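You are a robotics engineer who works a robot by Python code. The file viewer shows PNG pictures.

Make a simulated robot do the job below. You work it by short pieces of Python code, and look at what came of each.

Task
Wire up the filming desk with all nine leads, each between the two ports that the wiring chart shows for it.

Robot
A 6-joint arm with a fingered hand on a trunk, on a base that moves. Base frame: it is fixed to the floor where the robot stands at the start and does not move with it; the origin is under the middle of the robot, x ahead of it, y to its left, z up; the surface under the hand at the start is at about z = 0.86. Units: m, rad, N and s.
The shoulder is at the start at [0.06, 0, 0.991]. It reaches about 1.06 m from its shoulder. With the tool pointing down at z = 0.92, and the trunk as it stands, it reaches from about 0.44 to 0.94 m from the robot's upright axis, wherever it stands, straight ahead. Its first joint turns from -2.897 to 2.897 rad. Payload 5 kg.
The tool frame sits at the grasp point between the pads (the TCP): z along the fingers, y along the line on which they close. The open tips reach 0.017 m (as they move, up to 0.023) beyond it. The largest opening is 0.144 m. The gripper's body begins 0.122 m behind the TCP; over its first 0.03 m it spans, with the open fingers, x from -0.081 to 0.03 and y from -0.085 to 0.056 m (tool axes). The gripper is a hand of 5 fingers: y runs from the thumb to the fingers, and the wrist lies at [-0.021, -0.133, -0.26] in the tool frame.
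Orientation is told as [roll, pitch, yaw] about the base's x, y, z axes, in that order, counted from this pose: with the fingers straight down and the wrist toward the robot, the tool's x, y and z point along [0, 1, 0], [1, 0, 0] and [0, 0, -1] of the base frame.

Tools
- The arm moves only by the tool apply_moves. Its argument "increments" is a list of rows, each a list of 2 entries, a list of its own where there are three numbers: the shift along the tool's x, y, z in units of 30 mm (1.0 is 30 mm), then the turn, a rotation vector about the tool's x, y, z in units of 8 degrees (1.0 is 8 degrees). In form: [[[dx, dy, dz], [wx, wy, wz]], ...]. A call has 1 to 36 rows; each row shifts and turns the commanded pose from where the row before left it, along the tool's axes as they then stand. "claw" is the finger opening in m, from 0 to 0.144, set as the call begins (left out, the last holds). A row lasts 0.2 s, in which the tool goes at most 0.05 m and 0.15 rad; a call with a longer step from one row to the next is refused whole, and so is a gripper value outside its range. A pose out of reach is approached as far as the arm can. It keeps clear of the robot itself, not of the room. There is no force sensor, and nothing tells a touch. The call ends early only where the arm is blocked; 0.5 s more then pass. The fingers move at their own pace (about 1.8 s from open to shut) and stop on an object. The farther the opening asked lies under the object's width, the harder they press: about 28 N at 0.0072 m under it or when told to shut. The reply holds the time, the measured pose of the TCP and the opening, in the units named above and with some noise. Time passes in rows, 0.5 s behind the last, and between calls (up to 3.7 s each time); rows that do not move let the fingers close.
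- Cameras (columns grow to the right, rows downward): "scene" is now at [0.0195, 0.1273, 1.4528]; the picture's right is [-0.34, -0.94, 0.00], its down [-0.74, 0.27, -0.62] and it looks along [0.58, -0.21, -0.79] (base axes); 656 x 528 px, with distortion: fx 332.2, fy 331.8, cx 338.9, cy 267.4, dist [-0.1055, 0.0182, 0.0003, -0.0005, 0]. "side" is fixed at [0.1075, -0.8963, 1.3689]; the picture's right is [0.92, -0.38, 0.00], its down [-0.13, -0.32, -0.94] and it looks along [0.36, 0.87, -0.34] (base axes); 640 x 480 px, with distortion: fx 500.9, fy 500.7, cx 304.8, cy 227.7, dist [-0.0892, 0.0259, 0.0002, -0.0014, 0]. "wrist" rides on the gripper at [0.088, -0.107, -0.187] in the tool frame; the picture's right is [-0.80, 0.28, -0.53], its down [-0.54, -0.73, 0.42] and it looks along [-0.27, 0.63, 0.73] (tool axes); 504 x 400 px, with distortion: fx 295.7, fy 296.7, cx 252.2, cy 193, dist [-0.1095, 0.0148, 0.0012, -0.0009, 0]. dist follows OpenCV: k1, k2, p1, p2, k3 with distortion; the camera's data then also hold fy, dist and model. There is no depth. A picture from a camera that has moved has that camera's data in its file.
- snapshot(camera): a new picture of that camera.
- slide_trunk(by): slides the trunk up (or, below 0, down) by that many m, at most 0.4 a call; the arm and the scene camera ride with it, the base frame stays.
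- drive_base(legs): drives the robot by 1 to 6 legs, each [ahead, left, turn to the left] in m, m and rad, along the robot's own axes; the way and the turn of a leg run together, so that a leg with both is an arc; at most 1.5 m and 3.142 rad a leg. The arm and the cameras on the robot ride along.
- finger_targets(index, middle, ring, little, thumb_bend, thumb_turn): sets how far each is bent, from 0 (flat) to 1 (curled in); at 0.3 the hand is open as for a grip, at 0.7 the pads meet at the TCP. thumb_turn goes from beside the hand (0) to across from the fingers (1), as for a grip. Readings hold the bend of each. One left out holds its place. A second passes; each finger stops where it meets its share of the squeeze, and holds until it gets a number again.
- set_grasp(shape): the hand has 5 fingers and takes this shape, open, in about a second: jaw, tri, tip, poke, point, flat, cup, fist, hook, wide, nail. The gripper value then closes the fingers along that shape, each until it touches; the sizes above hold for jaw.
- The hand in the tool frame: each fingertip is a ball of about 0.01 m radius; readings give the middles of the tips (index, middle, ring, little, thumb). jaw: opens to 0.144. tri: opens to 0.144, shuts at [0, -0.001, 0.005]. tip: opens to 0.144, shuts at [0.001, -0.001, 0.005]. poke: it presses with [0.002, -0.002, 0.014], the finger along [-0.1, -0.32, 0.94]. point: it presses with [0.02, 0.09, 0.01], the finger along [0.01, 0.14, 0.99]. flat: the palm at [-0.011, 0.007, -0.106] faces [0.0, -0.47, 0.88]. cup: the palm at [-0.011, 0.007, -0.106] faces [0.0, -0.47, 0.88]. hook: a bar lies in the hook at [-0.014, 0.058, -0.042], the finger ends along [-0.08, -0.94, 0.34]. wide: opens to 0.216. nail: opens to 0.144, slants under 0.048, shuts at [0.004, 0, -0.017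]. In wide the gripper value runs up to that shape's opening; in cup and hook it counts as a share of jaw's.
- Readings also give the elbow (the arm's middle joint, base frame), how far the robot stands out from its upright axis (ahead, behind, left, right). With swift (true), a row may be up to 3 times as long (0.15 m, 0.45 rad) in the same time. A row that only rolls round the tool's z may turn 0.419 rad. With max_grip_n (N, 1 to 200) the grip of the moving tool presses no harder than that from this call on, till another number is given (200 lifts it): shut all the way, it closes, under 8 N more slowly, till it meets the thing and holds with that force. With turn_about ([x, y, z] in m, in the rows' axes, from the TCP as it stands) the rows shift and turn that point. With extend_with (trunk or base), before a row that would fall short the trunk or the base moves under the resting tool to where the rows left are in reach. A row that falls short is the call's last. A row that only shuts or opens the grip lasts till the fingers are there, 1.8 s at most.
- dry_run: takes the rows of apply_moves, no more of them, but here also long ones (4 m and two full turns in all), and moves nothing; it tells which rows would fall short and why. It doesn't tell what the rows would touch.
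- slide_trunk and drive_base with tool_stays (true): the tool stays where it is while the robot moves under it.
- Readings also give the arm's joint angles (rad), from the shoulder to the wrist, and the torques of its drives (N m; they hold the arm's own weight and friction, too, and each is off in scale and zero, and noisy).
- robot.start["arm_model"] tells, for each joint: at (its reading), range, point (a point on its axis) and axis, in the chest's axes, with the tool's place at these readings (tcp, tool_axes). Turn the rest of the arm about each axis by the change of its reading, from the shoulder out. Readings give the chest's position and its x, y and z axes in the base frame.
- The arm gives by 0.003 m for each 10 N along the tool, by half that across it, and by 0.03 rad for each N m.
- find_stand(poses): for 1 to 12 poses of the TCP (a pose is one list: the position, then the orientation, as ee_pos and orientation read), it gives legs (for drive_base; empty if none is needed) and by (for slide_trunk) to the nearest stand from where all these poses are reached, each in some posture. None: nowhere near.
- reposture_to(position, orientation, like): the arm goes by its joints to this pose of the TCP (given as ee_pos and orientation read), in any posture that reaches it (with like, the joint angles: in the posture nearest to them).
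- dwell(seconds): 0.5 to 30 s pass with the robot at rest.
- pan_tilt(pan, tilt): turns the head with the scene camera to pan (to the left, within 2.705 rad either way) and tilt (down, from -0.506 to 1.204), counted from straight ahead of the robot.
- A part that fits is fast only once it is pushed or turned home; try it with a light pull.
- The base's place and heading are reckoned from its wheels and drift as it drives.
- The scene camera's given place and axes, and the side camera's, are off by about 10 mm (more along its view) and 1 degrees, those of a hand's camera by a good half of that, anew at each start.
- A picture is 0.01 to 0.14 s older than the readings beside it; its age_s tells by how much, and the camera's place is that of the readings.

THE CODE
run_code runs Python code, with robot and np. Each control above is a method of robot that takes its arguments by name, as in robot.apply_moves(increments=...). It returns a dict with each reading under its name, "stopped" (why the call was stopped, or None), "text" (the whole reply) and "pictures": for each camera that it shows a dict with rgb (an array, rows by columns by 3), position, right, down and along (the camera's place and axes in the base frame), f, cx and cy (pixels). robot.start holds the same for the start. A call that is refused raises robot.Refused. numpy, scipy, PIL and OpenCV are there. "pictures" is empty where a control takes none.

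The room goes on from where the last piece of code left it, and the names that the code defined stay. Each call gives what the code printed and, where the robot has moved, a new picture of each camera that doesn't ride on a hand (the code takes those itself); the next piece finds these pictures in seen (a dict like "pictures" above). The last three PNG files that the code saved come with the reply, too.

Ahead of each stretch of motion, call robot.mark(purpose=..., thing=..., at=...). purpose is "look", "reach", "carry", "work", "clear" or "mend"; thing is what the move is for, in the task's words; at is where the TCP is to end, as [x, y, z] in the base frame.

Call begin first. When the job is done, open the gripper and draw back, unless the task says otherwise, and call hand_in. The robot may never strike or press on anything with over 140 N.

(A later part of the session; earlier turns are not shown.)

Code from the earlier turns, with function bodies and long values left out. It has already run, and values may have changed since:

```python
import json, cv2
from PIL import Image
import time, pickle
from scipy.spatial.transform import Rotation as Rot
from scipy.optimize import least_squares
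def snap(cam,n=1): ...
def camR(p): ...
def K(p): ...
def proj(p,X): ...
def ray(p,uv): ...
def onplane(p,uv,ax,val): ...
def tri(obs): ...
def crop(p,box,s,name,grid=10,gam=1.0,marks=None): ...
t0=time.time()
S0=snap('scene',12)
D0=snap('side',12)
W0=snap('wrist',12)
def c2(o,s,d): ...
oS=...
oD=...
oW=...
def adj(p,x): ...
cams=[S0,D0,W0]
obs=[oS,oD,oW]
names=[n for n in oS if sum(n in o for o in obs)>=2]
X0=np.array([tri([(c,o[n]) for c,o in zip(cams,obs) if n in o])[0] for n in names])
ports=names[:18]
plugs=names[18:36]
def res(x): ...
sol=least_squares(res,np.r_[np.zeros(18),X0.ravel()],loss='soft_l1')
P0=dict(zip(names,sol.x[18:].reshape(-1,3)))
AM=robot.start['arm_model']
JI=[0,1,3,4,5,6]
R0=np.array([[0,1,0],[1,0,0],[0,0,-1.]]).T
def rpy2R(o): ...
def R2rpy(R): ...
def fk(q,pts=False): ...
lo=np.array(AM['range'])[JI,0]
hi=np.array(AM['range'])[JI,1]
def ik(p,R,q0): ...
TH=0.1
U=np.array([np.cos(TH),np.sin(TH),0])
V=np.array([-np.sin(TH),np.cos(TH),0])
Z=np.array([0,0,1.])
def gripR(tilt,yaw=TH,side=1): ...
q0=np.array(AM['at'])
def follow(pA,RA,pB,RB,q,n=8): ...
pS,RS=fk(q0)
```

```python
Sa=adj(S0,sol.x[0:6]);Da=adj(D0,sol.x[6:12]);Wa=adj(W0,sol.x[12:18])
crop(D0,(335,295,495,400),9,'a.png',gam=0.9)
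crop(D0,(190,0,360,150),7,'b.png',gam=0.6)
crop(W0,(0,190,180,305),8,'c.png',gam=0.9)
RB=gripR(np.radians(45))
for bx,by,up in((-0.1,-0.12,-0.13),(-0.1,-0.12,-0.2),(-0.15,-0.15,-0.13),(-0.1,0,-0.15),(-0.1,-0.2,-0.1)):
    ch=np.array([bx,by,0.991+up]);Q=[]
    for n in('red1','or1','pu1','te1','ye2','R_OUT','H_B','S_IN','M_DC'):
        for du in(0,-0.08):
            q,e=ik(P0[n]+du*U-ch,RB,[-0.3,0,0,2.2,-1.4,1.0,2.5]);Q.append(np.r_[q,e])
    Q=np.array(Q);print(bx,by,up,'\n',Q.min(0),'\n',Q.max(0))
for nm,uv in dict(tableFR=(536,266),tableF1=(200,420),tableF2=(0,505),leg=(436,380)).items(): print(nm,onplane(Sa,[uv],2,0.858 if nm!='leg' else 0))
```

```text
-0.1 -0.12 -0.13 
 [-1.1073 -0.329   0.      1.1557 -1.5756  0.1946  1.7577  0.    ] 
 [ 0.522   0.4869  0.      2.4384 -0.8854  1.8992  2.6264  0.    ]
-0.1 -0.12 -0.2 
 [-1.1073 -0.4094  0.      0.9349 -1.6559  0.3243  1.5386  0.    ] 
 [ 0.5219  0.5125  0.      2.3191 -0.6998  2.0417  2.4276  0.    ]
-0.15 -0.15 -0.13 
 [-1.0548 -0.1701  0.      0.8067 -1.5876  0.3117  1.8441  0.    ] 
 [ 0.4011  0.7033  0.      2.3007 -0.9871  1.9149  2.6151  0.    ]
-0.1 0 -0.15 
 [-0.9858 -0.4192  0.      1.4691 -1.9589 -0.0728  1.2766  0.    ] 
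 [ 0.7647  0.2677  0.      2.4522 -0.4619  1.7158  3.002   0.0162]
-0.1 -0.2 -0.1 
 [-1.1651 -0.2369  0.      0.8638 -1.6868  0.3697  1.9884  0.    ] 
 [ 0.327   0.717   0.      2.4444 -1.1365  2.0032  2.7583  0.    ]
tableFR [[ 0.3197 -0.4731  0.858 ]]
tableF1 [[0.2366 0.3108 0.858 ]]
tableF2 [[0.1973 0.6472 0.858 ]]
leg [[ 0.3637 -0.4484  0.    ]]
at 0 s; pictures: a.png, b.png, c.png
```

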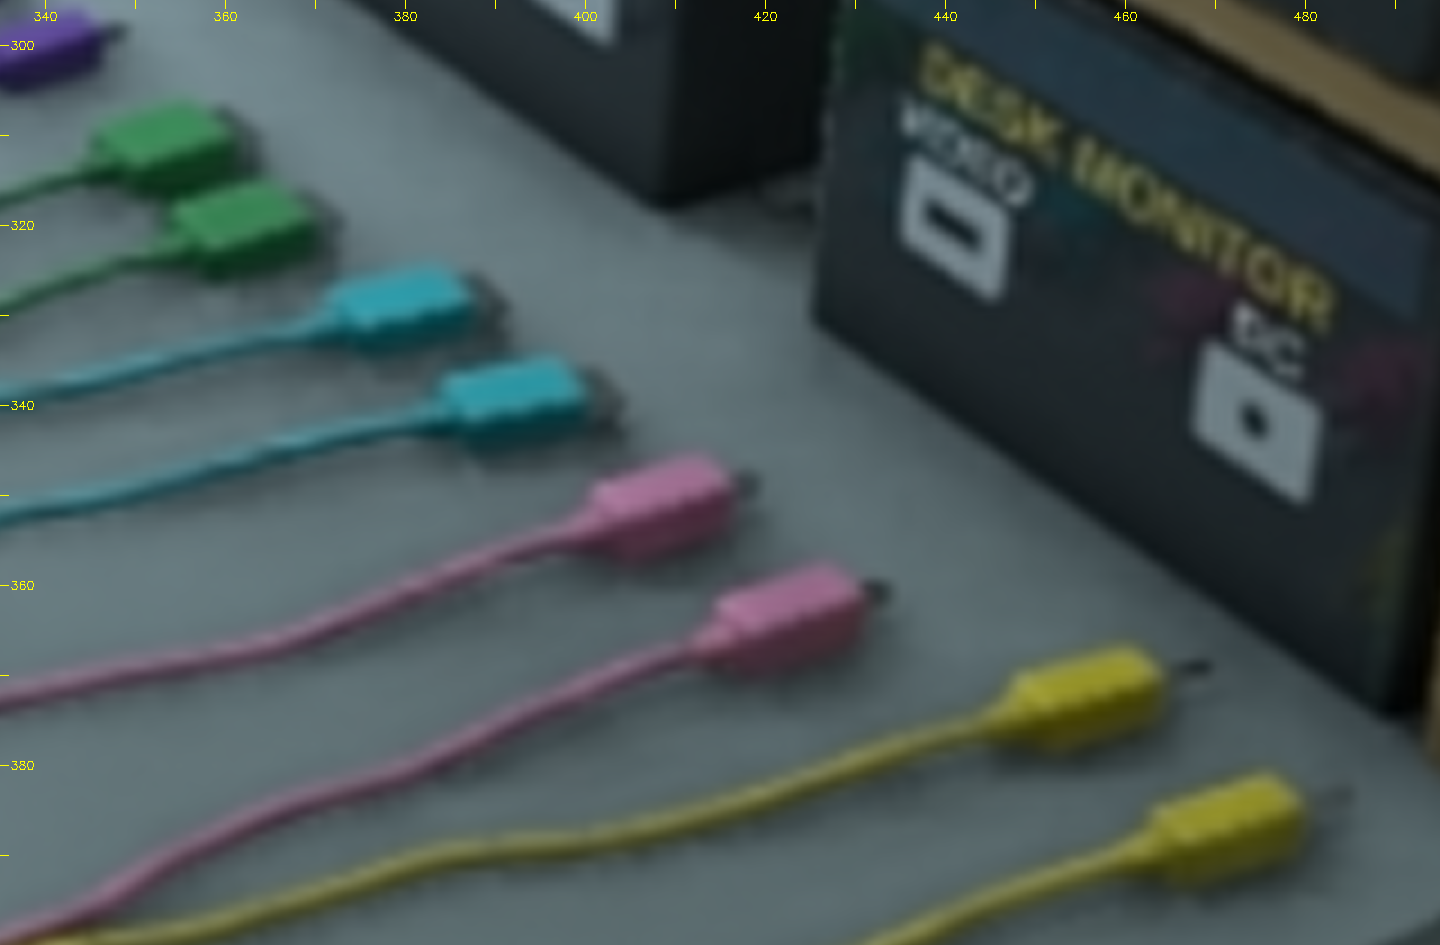

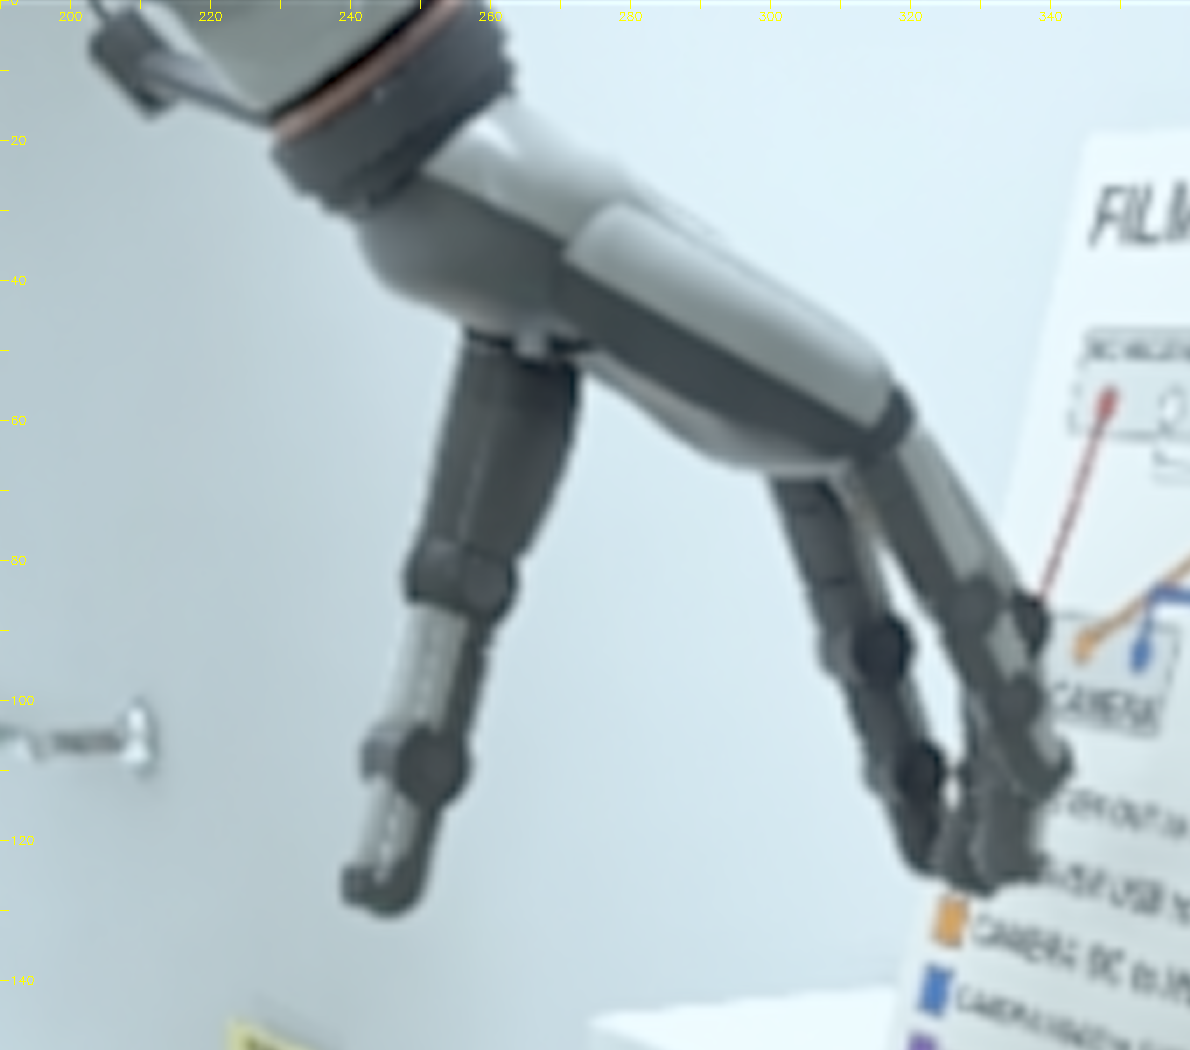

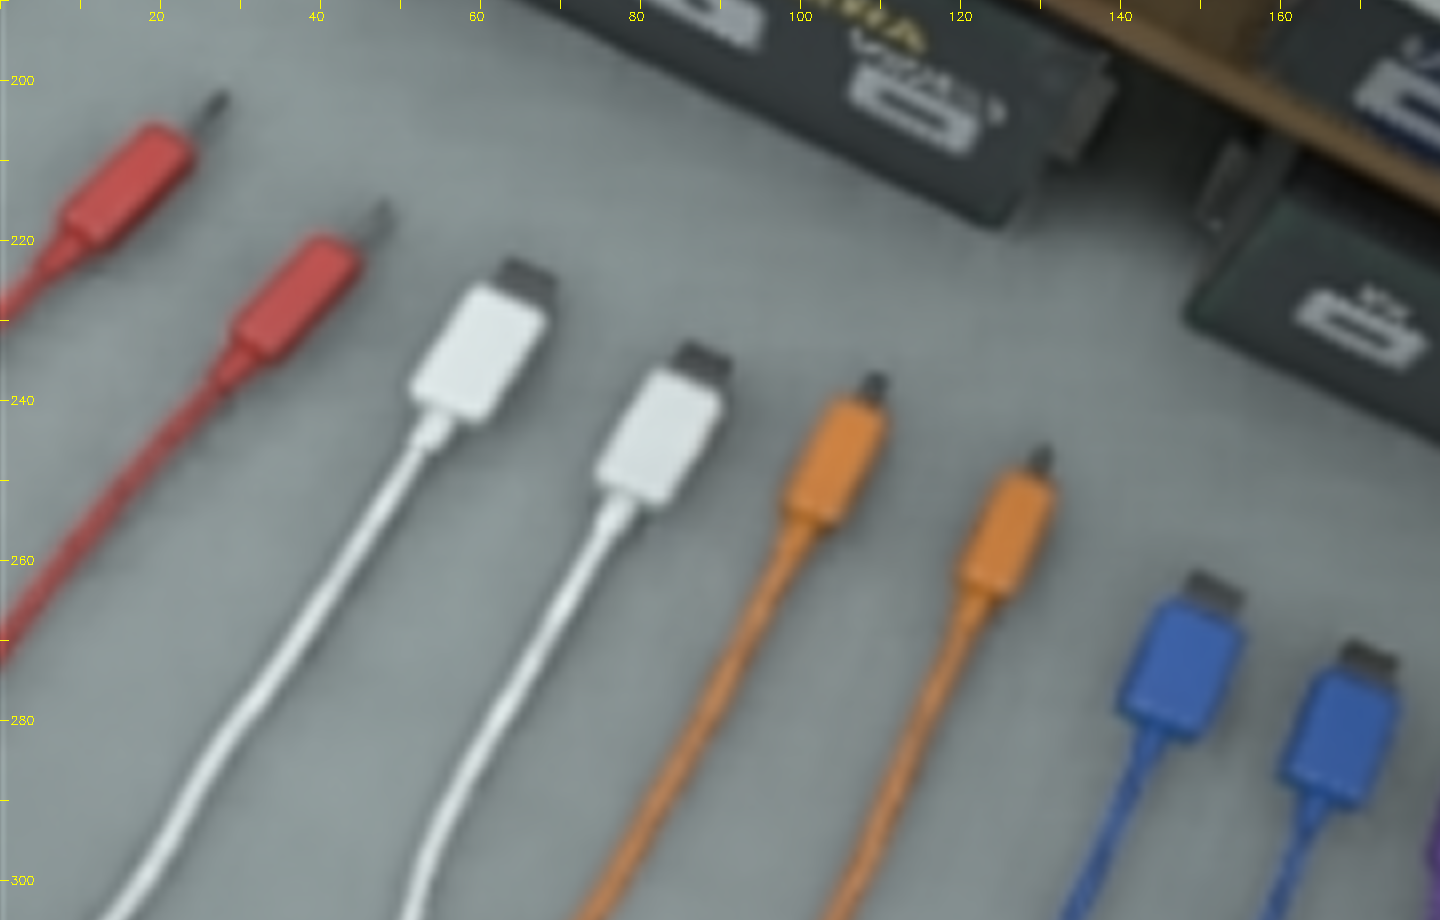

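```python
LOG=[]
def st(r,show=True):
    global LAST
    LAST=r; LOG.append({k:v for k,v in r.items() if k not in('pictures',)})
    if show:
        print('t',r['t'],'stopped',r['stopped'],'pos',r['ee_pos'],'ori',r['orientation'],'w',r['gripper_width'],'\n q',r['joint angles'],'tau',r['joint torques'],'\n chest',r['chest position'],'base',r['robot x, y, heading'],'tips',r['fingertips'][0],r['fingertips'][4],'bend',r['bend'])
    return r
robot.mark(purpose='reach',thing='red lead',at=[0.345,-0.16,1.09])
r=st(robot.drive_base(legs=[[-0.11,-0.17,0.0]]))
r=st(robot.slide_trunk(by=-0.13))
r=st(robot.pan_tilt(pan=-0.05,tilt=0.62))
r=st(robot.set_grasp(shape='tip'))
print(r['text'])
D1=snap('side',6);W1=snap('wrist',6);S1=snap('scene',6)
c=proj(D1,r['ee_pos'])[0]
crop(D1,(c[0]-110,c[1]-150,c[0]+90,c[1]+40),6,'a.png',gam=0.6)
crop(W1,(0,0,504,400),2.5,'b.png',gam=0.8,grid=20)
```

```text
t 1.7 stopped None pos [0.3462, -0.1682, 1.2223] ori [0.001, 0.001, 0.002] w 0.1435 
 q [0.049, -0.452, 0.0, 1.728, -0.384, 1.447, -0.466] tau [0.58, -7.31, -0.1, -14.34, 0.17, -1.81, 0.19] 
 chest [-0.1088, -0.1767, 0.9907] base [-0.1092, -0.1775, 0.004] tips [0.0092, 0.0819, 0.0051] [0.0, -0.0838, 0.0026] bend [0.3, 0.3, 0.3, 0.3, 0.3, 0.97]
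t 3.9 stopped None pos [0.3457, -0.1685, 1.0934] ori [0.001, 0.001, 0.002] w 0.1435 
 q [0.051, -0.452, 0.0, 1.728, -0.384, 1.447, -0.468] tau [0.77, -8.14, -0.16, -14.1, 0.39, -1.99, 0.16] 
 chest [-0.1088, -0.1772, 0.8599] base [-0.1093, -0.1777, 0.004] tips [0.0092, 0.0819, 0.0051] [0.0, -0.0838, 0.0026] bend [0.3, 0.3, 0.3, 0.3, 0.3, 0.97]
t 5.1 stopped None pos [0.3458, -0.1681, 1.0934] ori [0.001, 0.001, 0.002] w 0.1435 
 q [0.049, -0.452, 0.0, 1.728, -0.386, 1.447, -0.466] tau [0.98, -7.69, -0.07, -13.99, 0.3, -1.86, 0.12] 
 chest [-0.1088, -0.1772, 0.8599] base [-0.1093, -0.1777, 0.004] tips [0.0092, 0.0819, 0.0051] [0.0, -0.0838, 0.0026] bend [0.3, 0.3, 0.3, 0.3, 0.3, 0.97]
t 6.0 stopped None pos [0.3457, -0.1681, 1.0936] ori [-0.001, 0.001, 0.001] w 0.1402 
 q [0.047, -0.452, 0.0, 1.728, -0.387, 1.447, -0.464] tau [0.73, -7.46, -0.24, -13.85, 0.38, -1.81, 0.08] 
 chest [-0.1088, -0.1772, 0.8599] base [-0.1093, -0.1777, 0.004] tips [0.0005, 0.0765, 0.0047] [0.0, -0.0838, 0.0026] bend [0.32, 0.9, 0.92, 0.93, 0.31, 0.97]
t: 6.0
ee_pos: [0.3457, -0.1681, 1.0936]
orientation: [-0.001, 0.001, 0.001]
gripper_width: 0.1402
shape: tip
bend: [0.32, 0.9, 0.92, 0.93, 0.31, 0.97]
fingertips: [[0.0005, 0.0765, 0.0047], [-0.0117, -0.0047, -0.0596], [-0.0357, -0.0127, -0.0722], [-0.0512, -0.0131, -0.0796], [0.0, -0.0838, 0.0026]]
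joint angles: [0.047, -0.452, 0.0, 1.728, -0.387, 1.447, -0.464]
joint torques: [0.73, -7.46, -0.24, -13.85, 0.38, -1.81, 0.08]
elbow: [-0.1696, -0.1706, 1.1963]
trunk travel left (down, up): [-0.27, 0.32]
robot x, y, heading: [-0.1093, -0.1777, 0.004]
stands out: [0.545, 0.319, 0.319, 0.319]
chest position: [-0.1088, -0.1772, 0.8599]
chest axes: [[1.0, 0.0013, 0.0], [-0.0013, 1.0, -0.0004], [0.0, 0.0004, 1.0]]
head pan, tilt: [-0.052, 0.618]
at 6 s; pictures: scene, side, a.png, b.png
```

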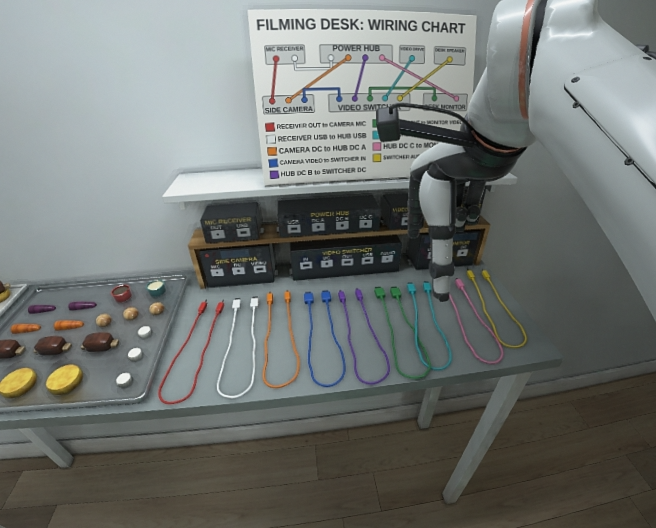

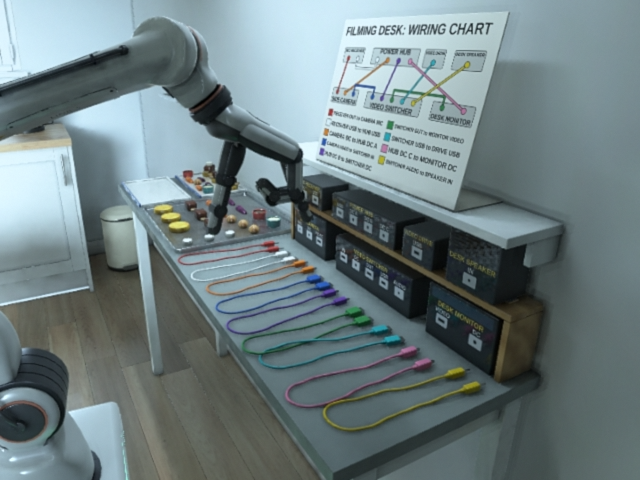

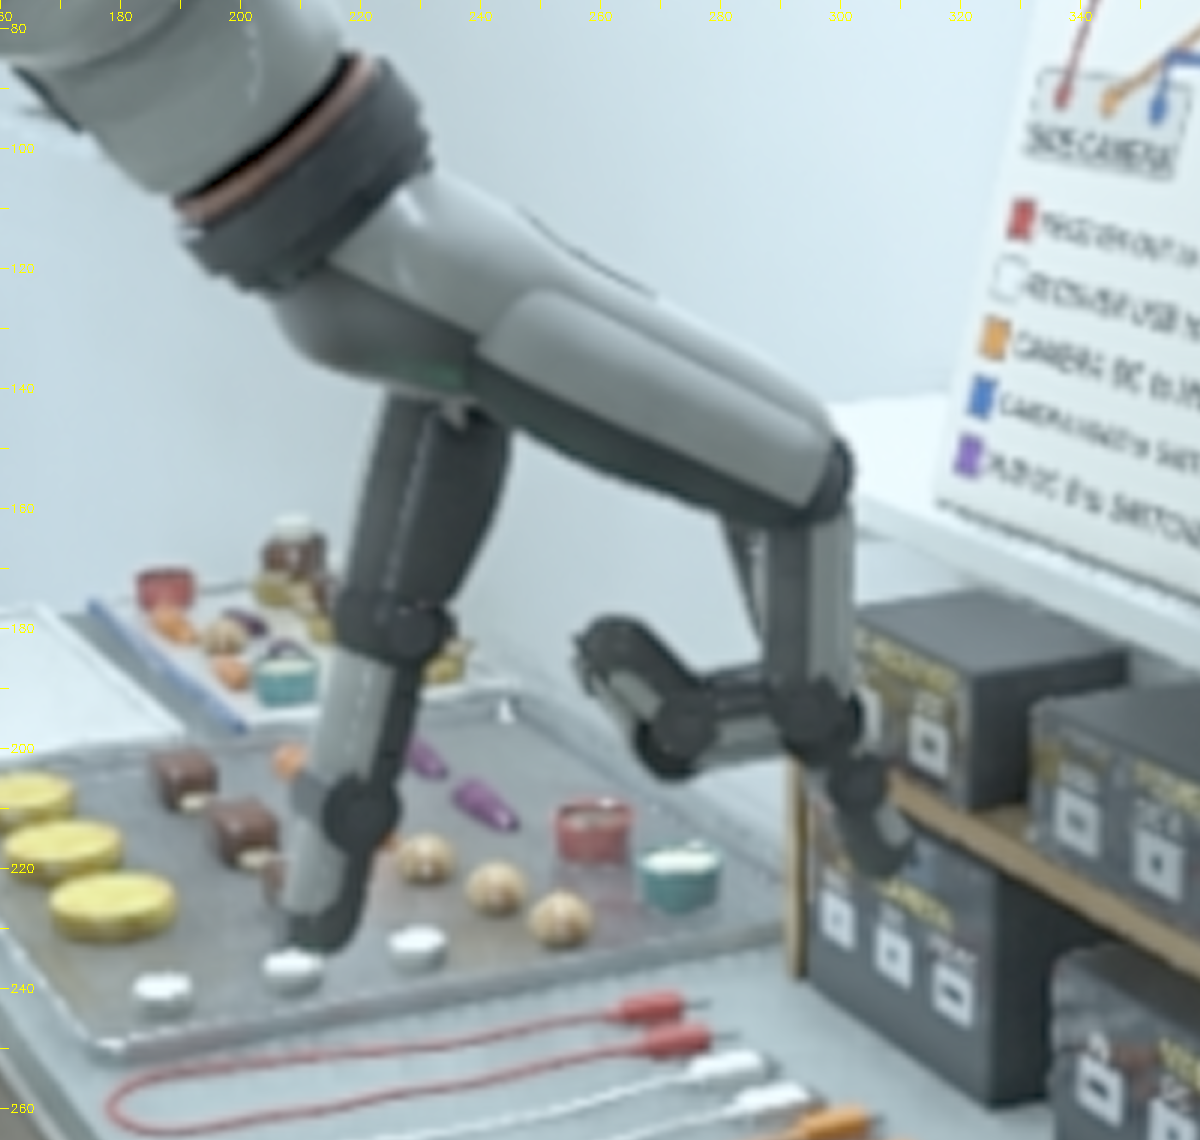

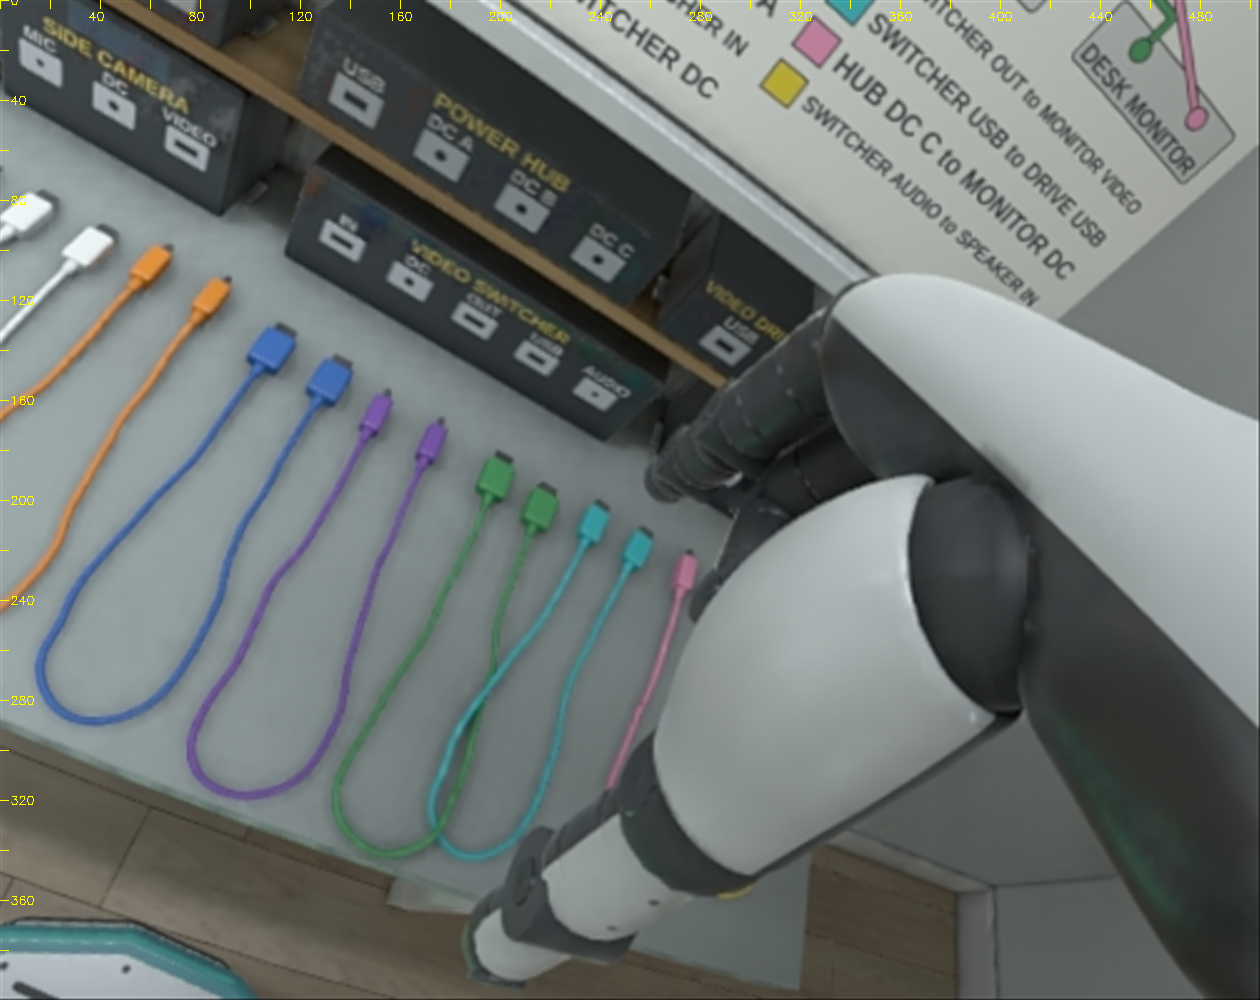

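```python
pT=np.array(LAST['ee_pos']);RT=rpy2R(LAST['orientation'])
tipsW=pT+np.array(LAST['fingertips'])@RT.T
print(c, proj(Da,tipsW))
o=np.array([c[0]-110,c[1]-150])
for nm,uv,x in (('tip',(622,652),-0.0512),('DIP',(680,725),-0.054),('PIP',(808,713),-0.058),('MCP',(822,480),-0.062),('ringDIP',(680,745),-0.036),('wristlow',(185,205),-0.021),('wristhi',(372,60),-0.021)):
    X=onplane(Da,[o+np.array(uv)/6],1,pT[1]+x)[0]; print(nm,(X-pT)@RT)
W1a=adj(W1,np.zeros(6))
print(proj(W1,tipsW))
crop(S1,(150,170,560,400),4,'a.png',gam=0.8)
crop(W1,(0,0,300,230),5,'b.png',gam=0.8)
crop(S1,(240,0,480,190),6,'c.png',gam=0.9,grid=0)
```

```text
[269.9621 225.2807] [[309.1055 215.3593]
 [264.7123 185.4924]
 [264.6458 181.9681]
 [267.685  179.7002]
 [215.5168 227.4191]]
tip [-0.0513 -0.0196 -0.0739]
DIP [-0.054  -0.0059 -0.0543]
PIP [-0.0581  0.0267 -0.0547]
MCP [-0.0621  0.0292 -0.1147]
ringDIP [-0.036   0.0003 -0.0432]
wristlow [-0.0211 -0.1128 -0.1837]
wristhi [-0.0211 -0.0669 -0.2147]
[[271.7916 186.6601]
 [315.289  245.1318]
 [356.069  269.1615]
 [382.4988 278.2907]
 [210.8679 370.5368]]
at 6 s; pictures: a.png, b.png, c.png
```

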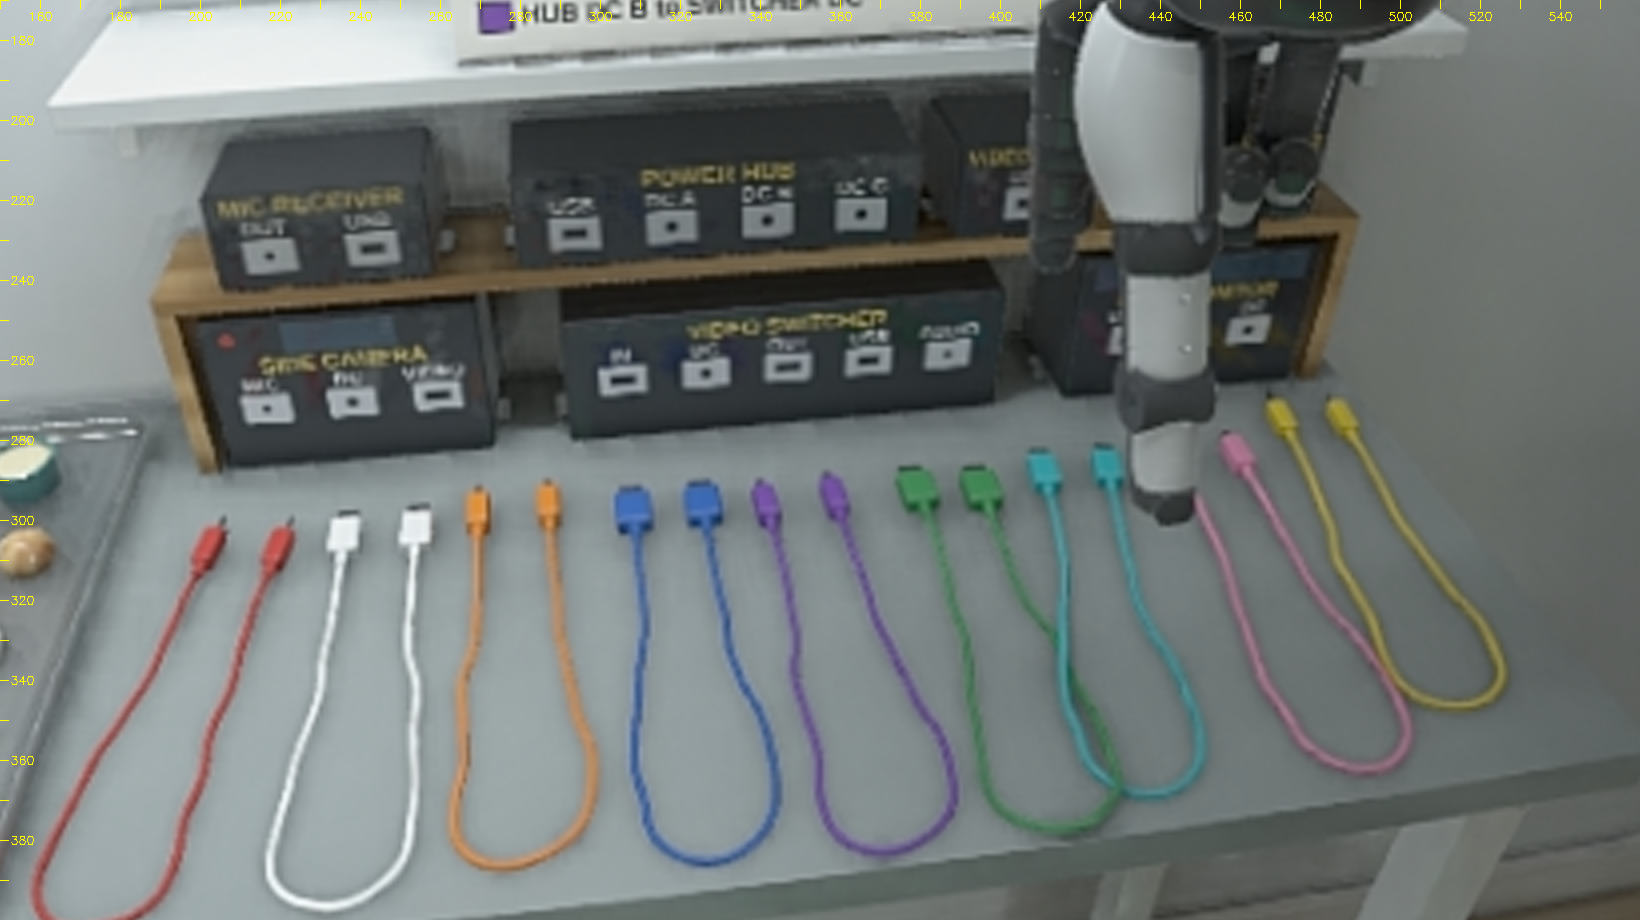

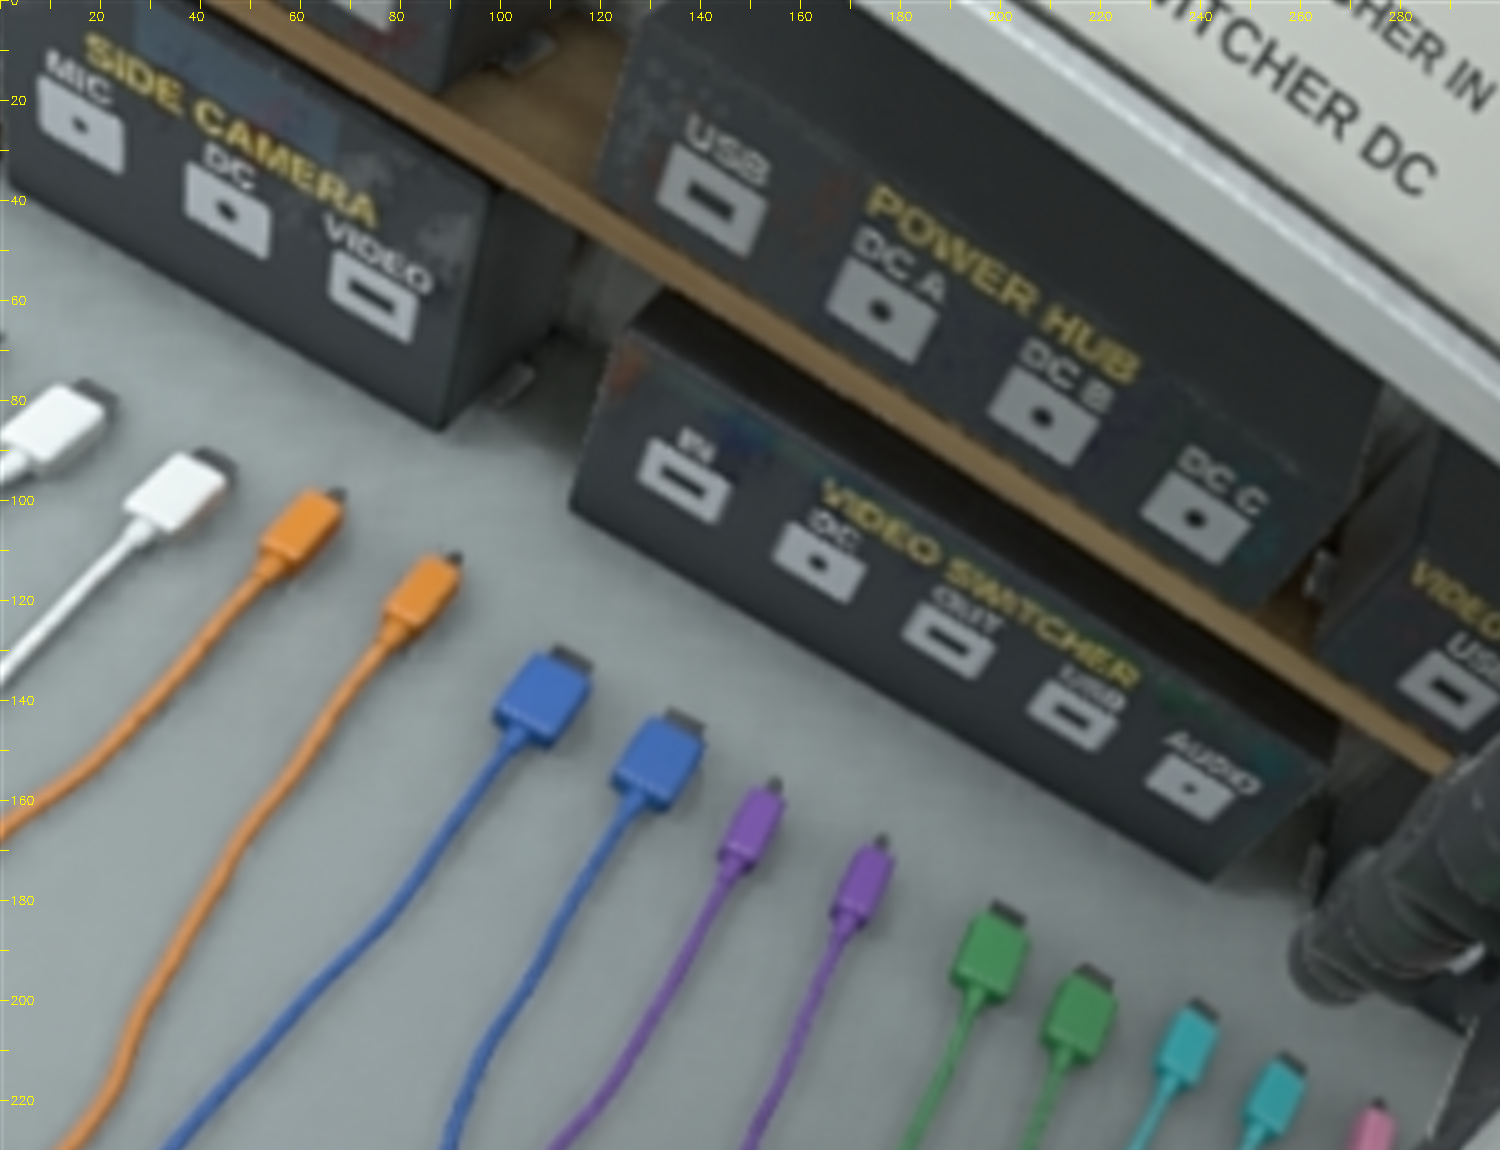

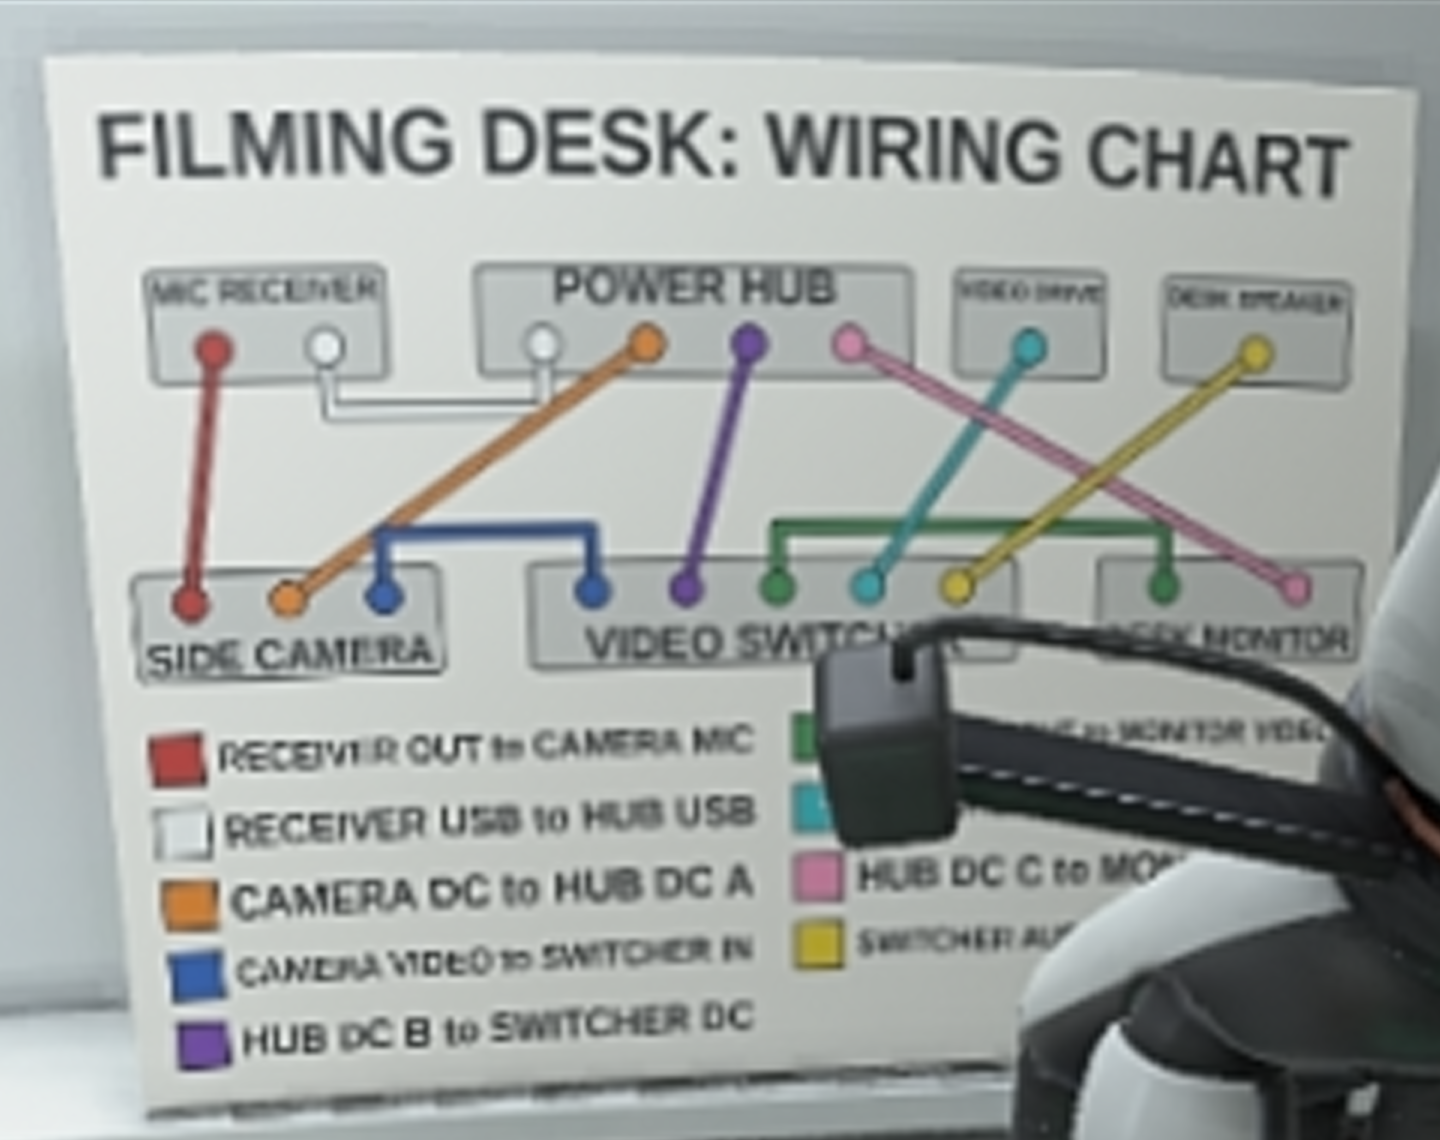

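```python
from scipy.ndimage import gaussian_filter
PT=dict(R_OUT='aud',C_MIC='aud',W_AUD='aud',S_IN='aud',R_USB='usb',H_USB='usb',D_USB='usb',W_USB='usb',C_VID='vid',W_IN='vid',W_OUT='vid',M_VID='vid',H_A='dc',H_B='dc',H_C='dc',C_DC='dc',W_DC='dc',M_DC='dc')
PD=dict(aud=[0.013,0.010,0.0025,0.0025],dc=[0.013,0.010,0.0035,0.0035],usb=[0.013,0.010,0.007,0.003],vid=[0.013,0.010,0.008,0.003])
SS=3
def grid(p,x0,y0,x1,y1,ss=SS):
    xs=x0-0.5+(np.arange((x1-x0)*ss)+0.5)/ss; ys=y0-0.5+(np.arange((y1-y0)*ss)+0.5)/ss
    return np.stack(np.meshgrid(xs,ys),-1)
def down(a,sig,ss=SS):
    a=gaussian_filter(a,sig*ss,mode='nearest'); h,w=a.shape
    return a.reshape(h//ss,ss,w//ss,ss).mean((1,3))
def fitplate(p,X,typ,free=False,search=3,sig=0.7,ret=False):
    c=proj(p,X)[0]; d=PD[typ]
    cor=proj(p,[X+V*a*(d[0]+0.003)+Z*b*(d[1]+0.003) for a in(-1,1) for b in(-1,1)])
    x0,y0=np.floor(cor.min(0)-search-2).astype(int);x1,y1=np.ceil(cor.max(0)+search+3).astype(int)
    H,Wd=p['rgb'].shape[:2]
    if (X-p['position'])@p['along']<0.05 or cor[:,0].min()<0 or cor[:,1].min()<0 or cor[:,0].max()>Wd-1 or cor[:,1].max()>H-1: return None
    if np.linalg.norm(ray(p,c)[0]-(X-p['position'])/np.linalg.norm(X-p['position']))>1e-3: return None
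    x0=max(x0,0);y0=max(y0,0);x1=min(x1,Wd);y1=min(y1,H)
    im=p['rgb'][y0:y1,x0:x1].astype(float).mean(2)
    g=grid(p,x0,y0,x1,y1);sh=g.shape[:2]
    dd=ray(p,g.reshape(-1,2));t=((X-p['position'])@U)/(dd@U);Q=p['position']+dd*t[:,None]-X
    a=(Q@V).reshape(sh);b=(Q@Z).reshape(sh)
    ay,ax=np.gradient(a,1/SS);by,bx=np.gradient(b,1/SS)
    ga=np.hypot(ax,ay)/SS;gb=np.hypot(bx,by)/SS
    def model(o,d,sg):
        A=a-ax*o[0]-ay*o[1];B=b-bx*o[0]-by*o[1]
        box=lambda w,h:np.clip((w-abs(A))/ga+0.5,0,1)*np.clip((h-abs(B))/gb+0.5,0,1)
        pl=box(d[0],d[1])
        if typ in('aud','dc'):
            rr=np.hypot(A,B)+1e-9;ho=np.clip((d[2]-rr)/np.hypot(ga*A/rr,gb*B/rr)+0.5,0,1)
        else: ho=box(d[2],d[3])
        return down(pl,sg),down(ho,sg),A,B
    def mask(o):
        _,_,A,B=model(o,d,sig);A=A[1::SS,1::SS];B=B[1::SS,1::SS];pa=ga.mean()*SS;pb=gb.mean()*SS
        return (abs(A)<d[0]+2*pa)&(B>-d[1]-min(2*pb,0.004))&(B<d[1]+min(0.7*pb,0.0012))
    def rs(x,m):
        pl,ho,_,_=model(x[:2],x[3:7] if free else d,abs(x[2])+0.05)
        A=np.stack([np.ones(m.sum()),pl[m],ho[m]],1);co=np.linalg.lstsq(A,im[m],rcond=None)[0]
        rs.co=co;return A@co-im[m]
    pl,ho,_,_=model((0,0),d,sig);m0=mask((0,0));T=(pl-ho)[m0];T=(T-T.mean())/T.std();best=(-9,(0,0))
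    yy,xx=np.nonzero(m0)
    for dx in range(-search,search+1):
        for dy in range(-search,search+1):
            I=im[np.clip(yy+dy,0,im.shape[0]-1),np.clip(xx+dx,0,im.shape[1]-1)];s=np.mean(T*(I-I.mean())/(I.std()+1e-6))
            if s>best[0]:best=(s,(dx,dy))
    x=np.r_[best[1],sig,d] if free else np.r_[best[1],sig]
    for it in range(2):
        m=mask(x[:2])
        if m.sum()<12: return None
        s=least_squares(rs,x,args=(m,),x_scale=[1,1,1,.002,.002,.002,.002][:len(x)],diff_step=None,max_nfev=15);x=s.x
        if abs(x[:2]).max()>search+2 or abs(x[2])>2.5: return None
    r_=rs(x,m);q=r_.std()/(im[m].std()+1e-6)
    return dict(uv=c+x[:2],q=q,x=x,co=rs.co,off=x[:2])
t0=time.time()
for n in ports:
    f=fitplate(W1,P0[n],PT[n],free=True,search=9)
    if f: print(n,f['uv'],round(f['q'],2),f['x'],f['co'].round())
print(time.time()-t0)
print([robot.snapshot(camera='wrist')['pictures']['wrist']['position'] for i in range(3)])
```

```text
H_USB [142.0769  40.1779] 0.1 [2.5735 2.722  0.5698 0.0141 0.0103 0.0069 0.0029] [ 35.  79. -87.]
H_A [176.1056  62.0858] 0.1 [2.0293 2.7474 0.5717 0.0141 0.0103 0.0034 0.0035] [ 32.  77. -83.]
H_B [208.4622  83.3326] 0.11 [2.1134 2.9581 0.5622 0.0142 0.0103 0.0033 0.0035] [ 29.  77. -85.]
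H_C [238.9709 103.658 ] 0.1 [1.5664 2.594  0.5443 0.0143 0.0104 0.0033 0.0035] [ 26.  78. -87.]
D_USB [289.7562 138.1575] 0.09 [1.3989 2.5308 0.596  0.0142 0.0103 0.0069 0.0028] [ 24.  75. -83.]
S_IN [347.1042 168.6312] 0.85 [ 1.4974 -6.6061  1.4239  0.0041  0.      0.0001  0.0025] [  42.  183. -910.]
C_MIC [16.065  24.9533] 0.1 [2.6235 2.5257 0.5282 0.0142 0.0104 0.0024 0.0025] [  44.  114. -119.]
C_DC [45.3815 42.1409] 0.1 [2.5099 2.5013 0.4785 0.0142 0.0103 0.0034 0.0035] [  44.  112. -114.]
C_VID [74.3887 59.2596] 0.11 [2.3855 2.4305 0.5694 0.0141 0.0103 0.0079 0.0027] [  40.  114. -126.]
W_IN [136.6021  96.267 ] 0.11 [1.8819 2.3757 0.5844 0.0141 0.0103 0.0079 0.0027] [  37.  105. -120.]
W_DC [163.6291 112.4869] 0.11 [1.6263 2.4352 0.5729 0.0142 0.0103 0.0033 0.0035] [  35.   98. -108.]
W_OUT [189.5522 128.1508] 0.12 [1.3161 2.5093 0.6453 0.0143 0.0104 0.0078 0.0024] [  30.   99. -121.]
W_USB [214.3124 143.1701] 0.1 [1.0578 2.4014 0.6459 0.0141 0.0103 0.0069 0.0027] [  30.   94. -108.]
W_AUD [237.885  157.5083] 0.1 [0.9511 2.1173 0.5359 0.0141 0.0104 0.0025 0.0025] [ 30.  87. -90.]
M_VID [289.5485 189.8284] 0.84 [1.4526 3.0067 0.5944 0.0113 0.0089 0.0061 0.0083] [ 27.  45. -45.]
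11.855149745941162
[array([ 0.2386, -0.0815,  1.28  ]), array([ 0.2386, -0.0815,  1.28  ]), array([ 0.2386, -0.0815,  1.28  ])]
at 6 s; pictures: none, as the robot has not moved
```

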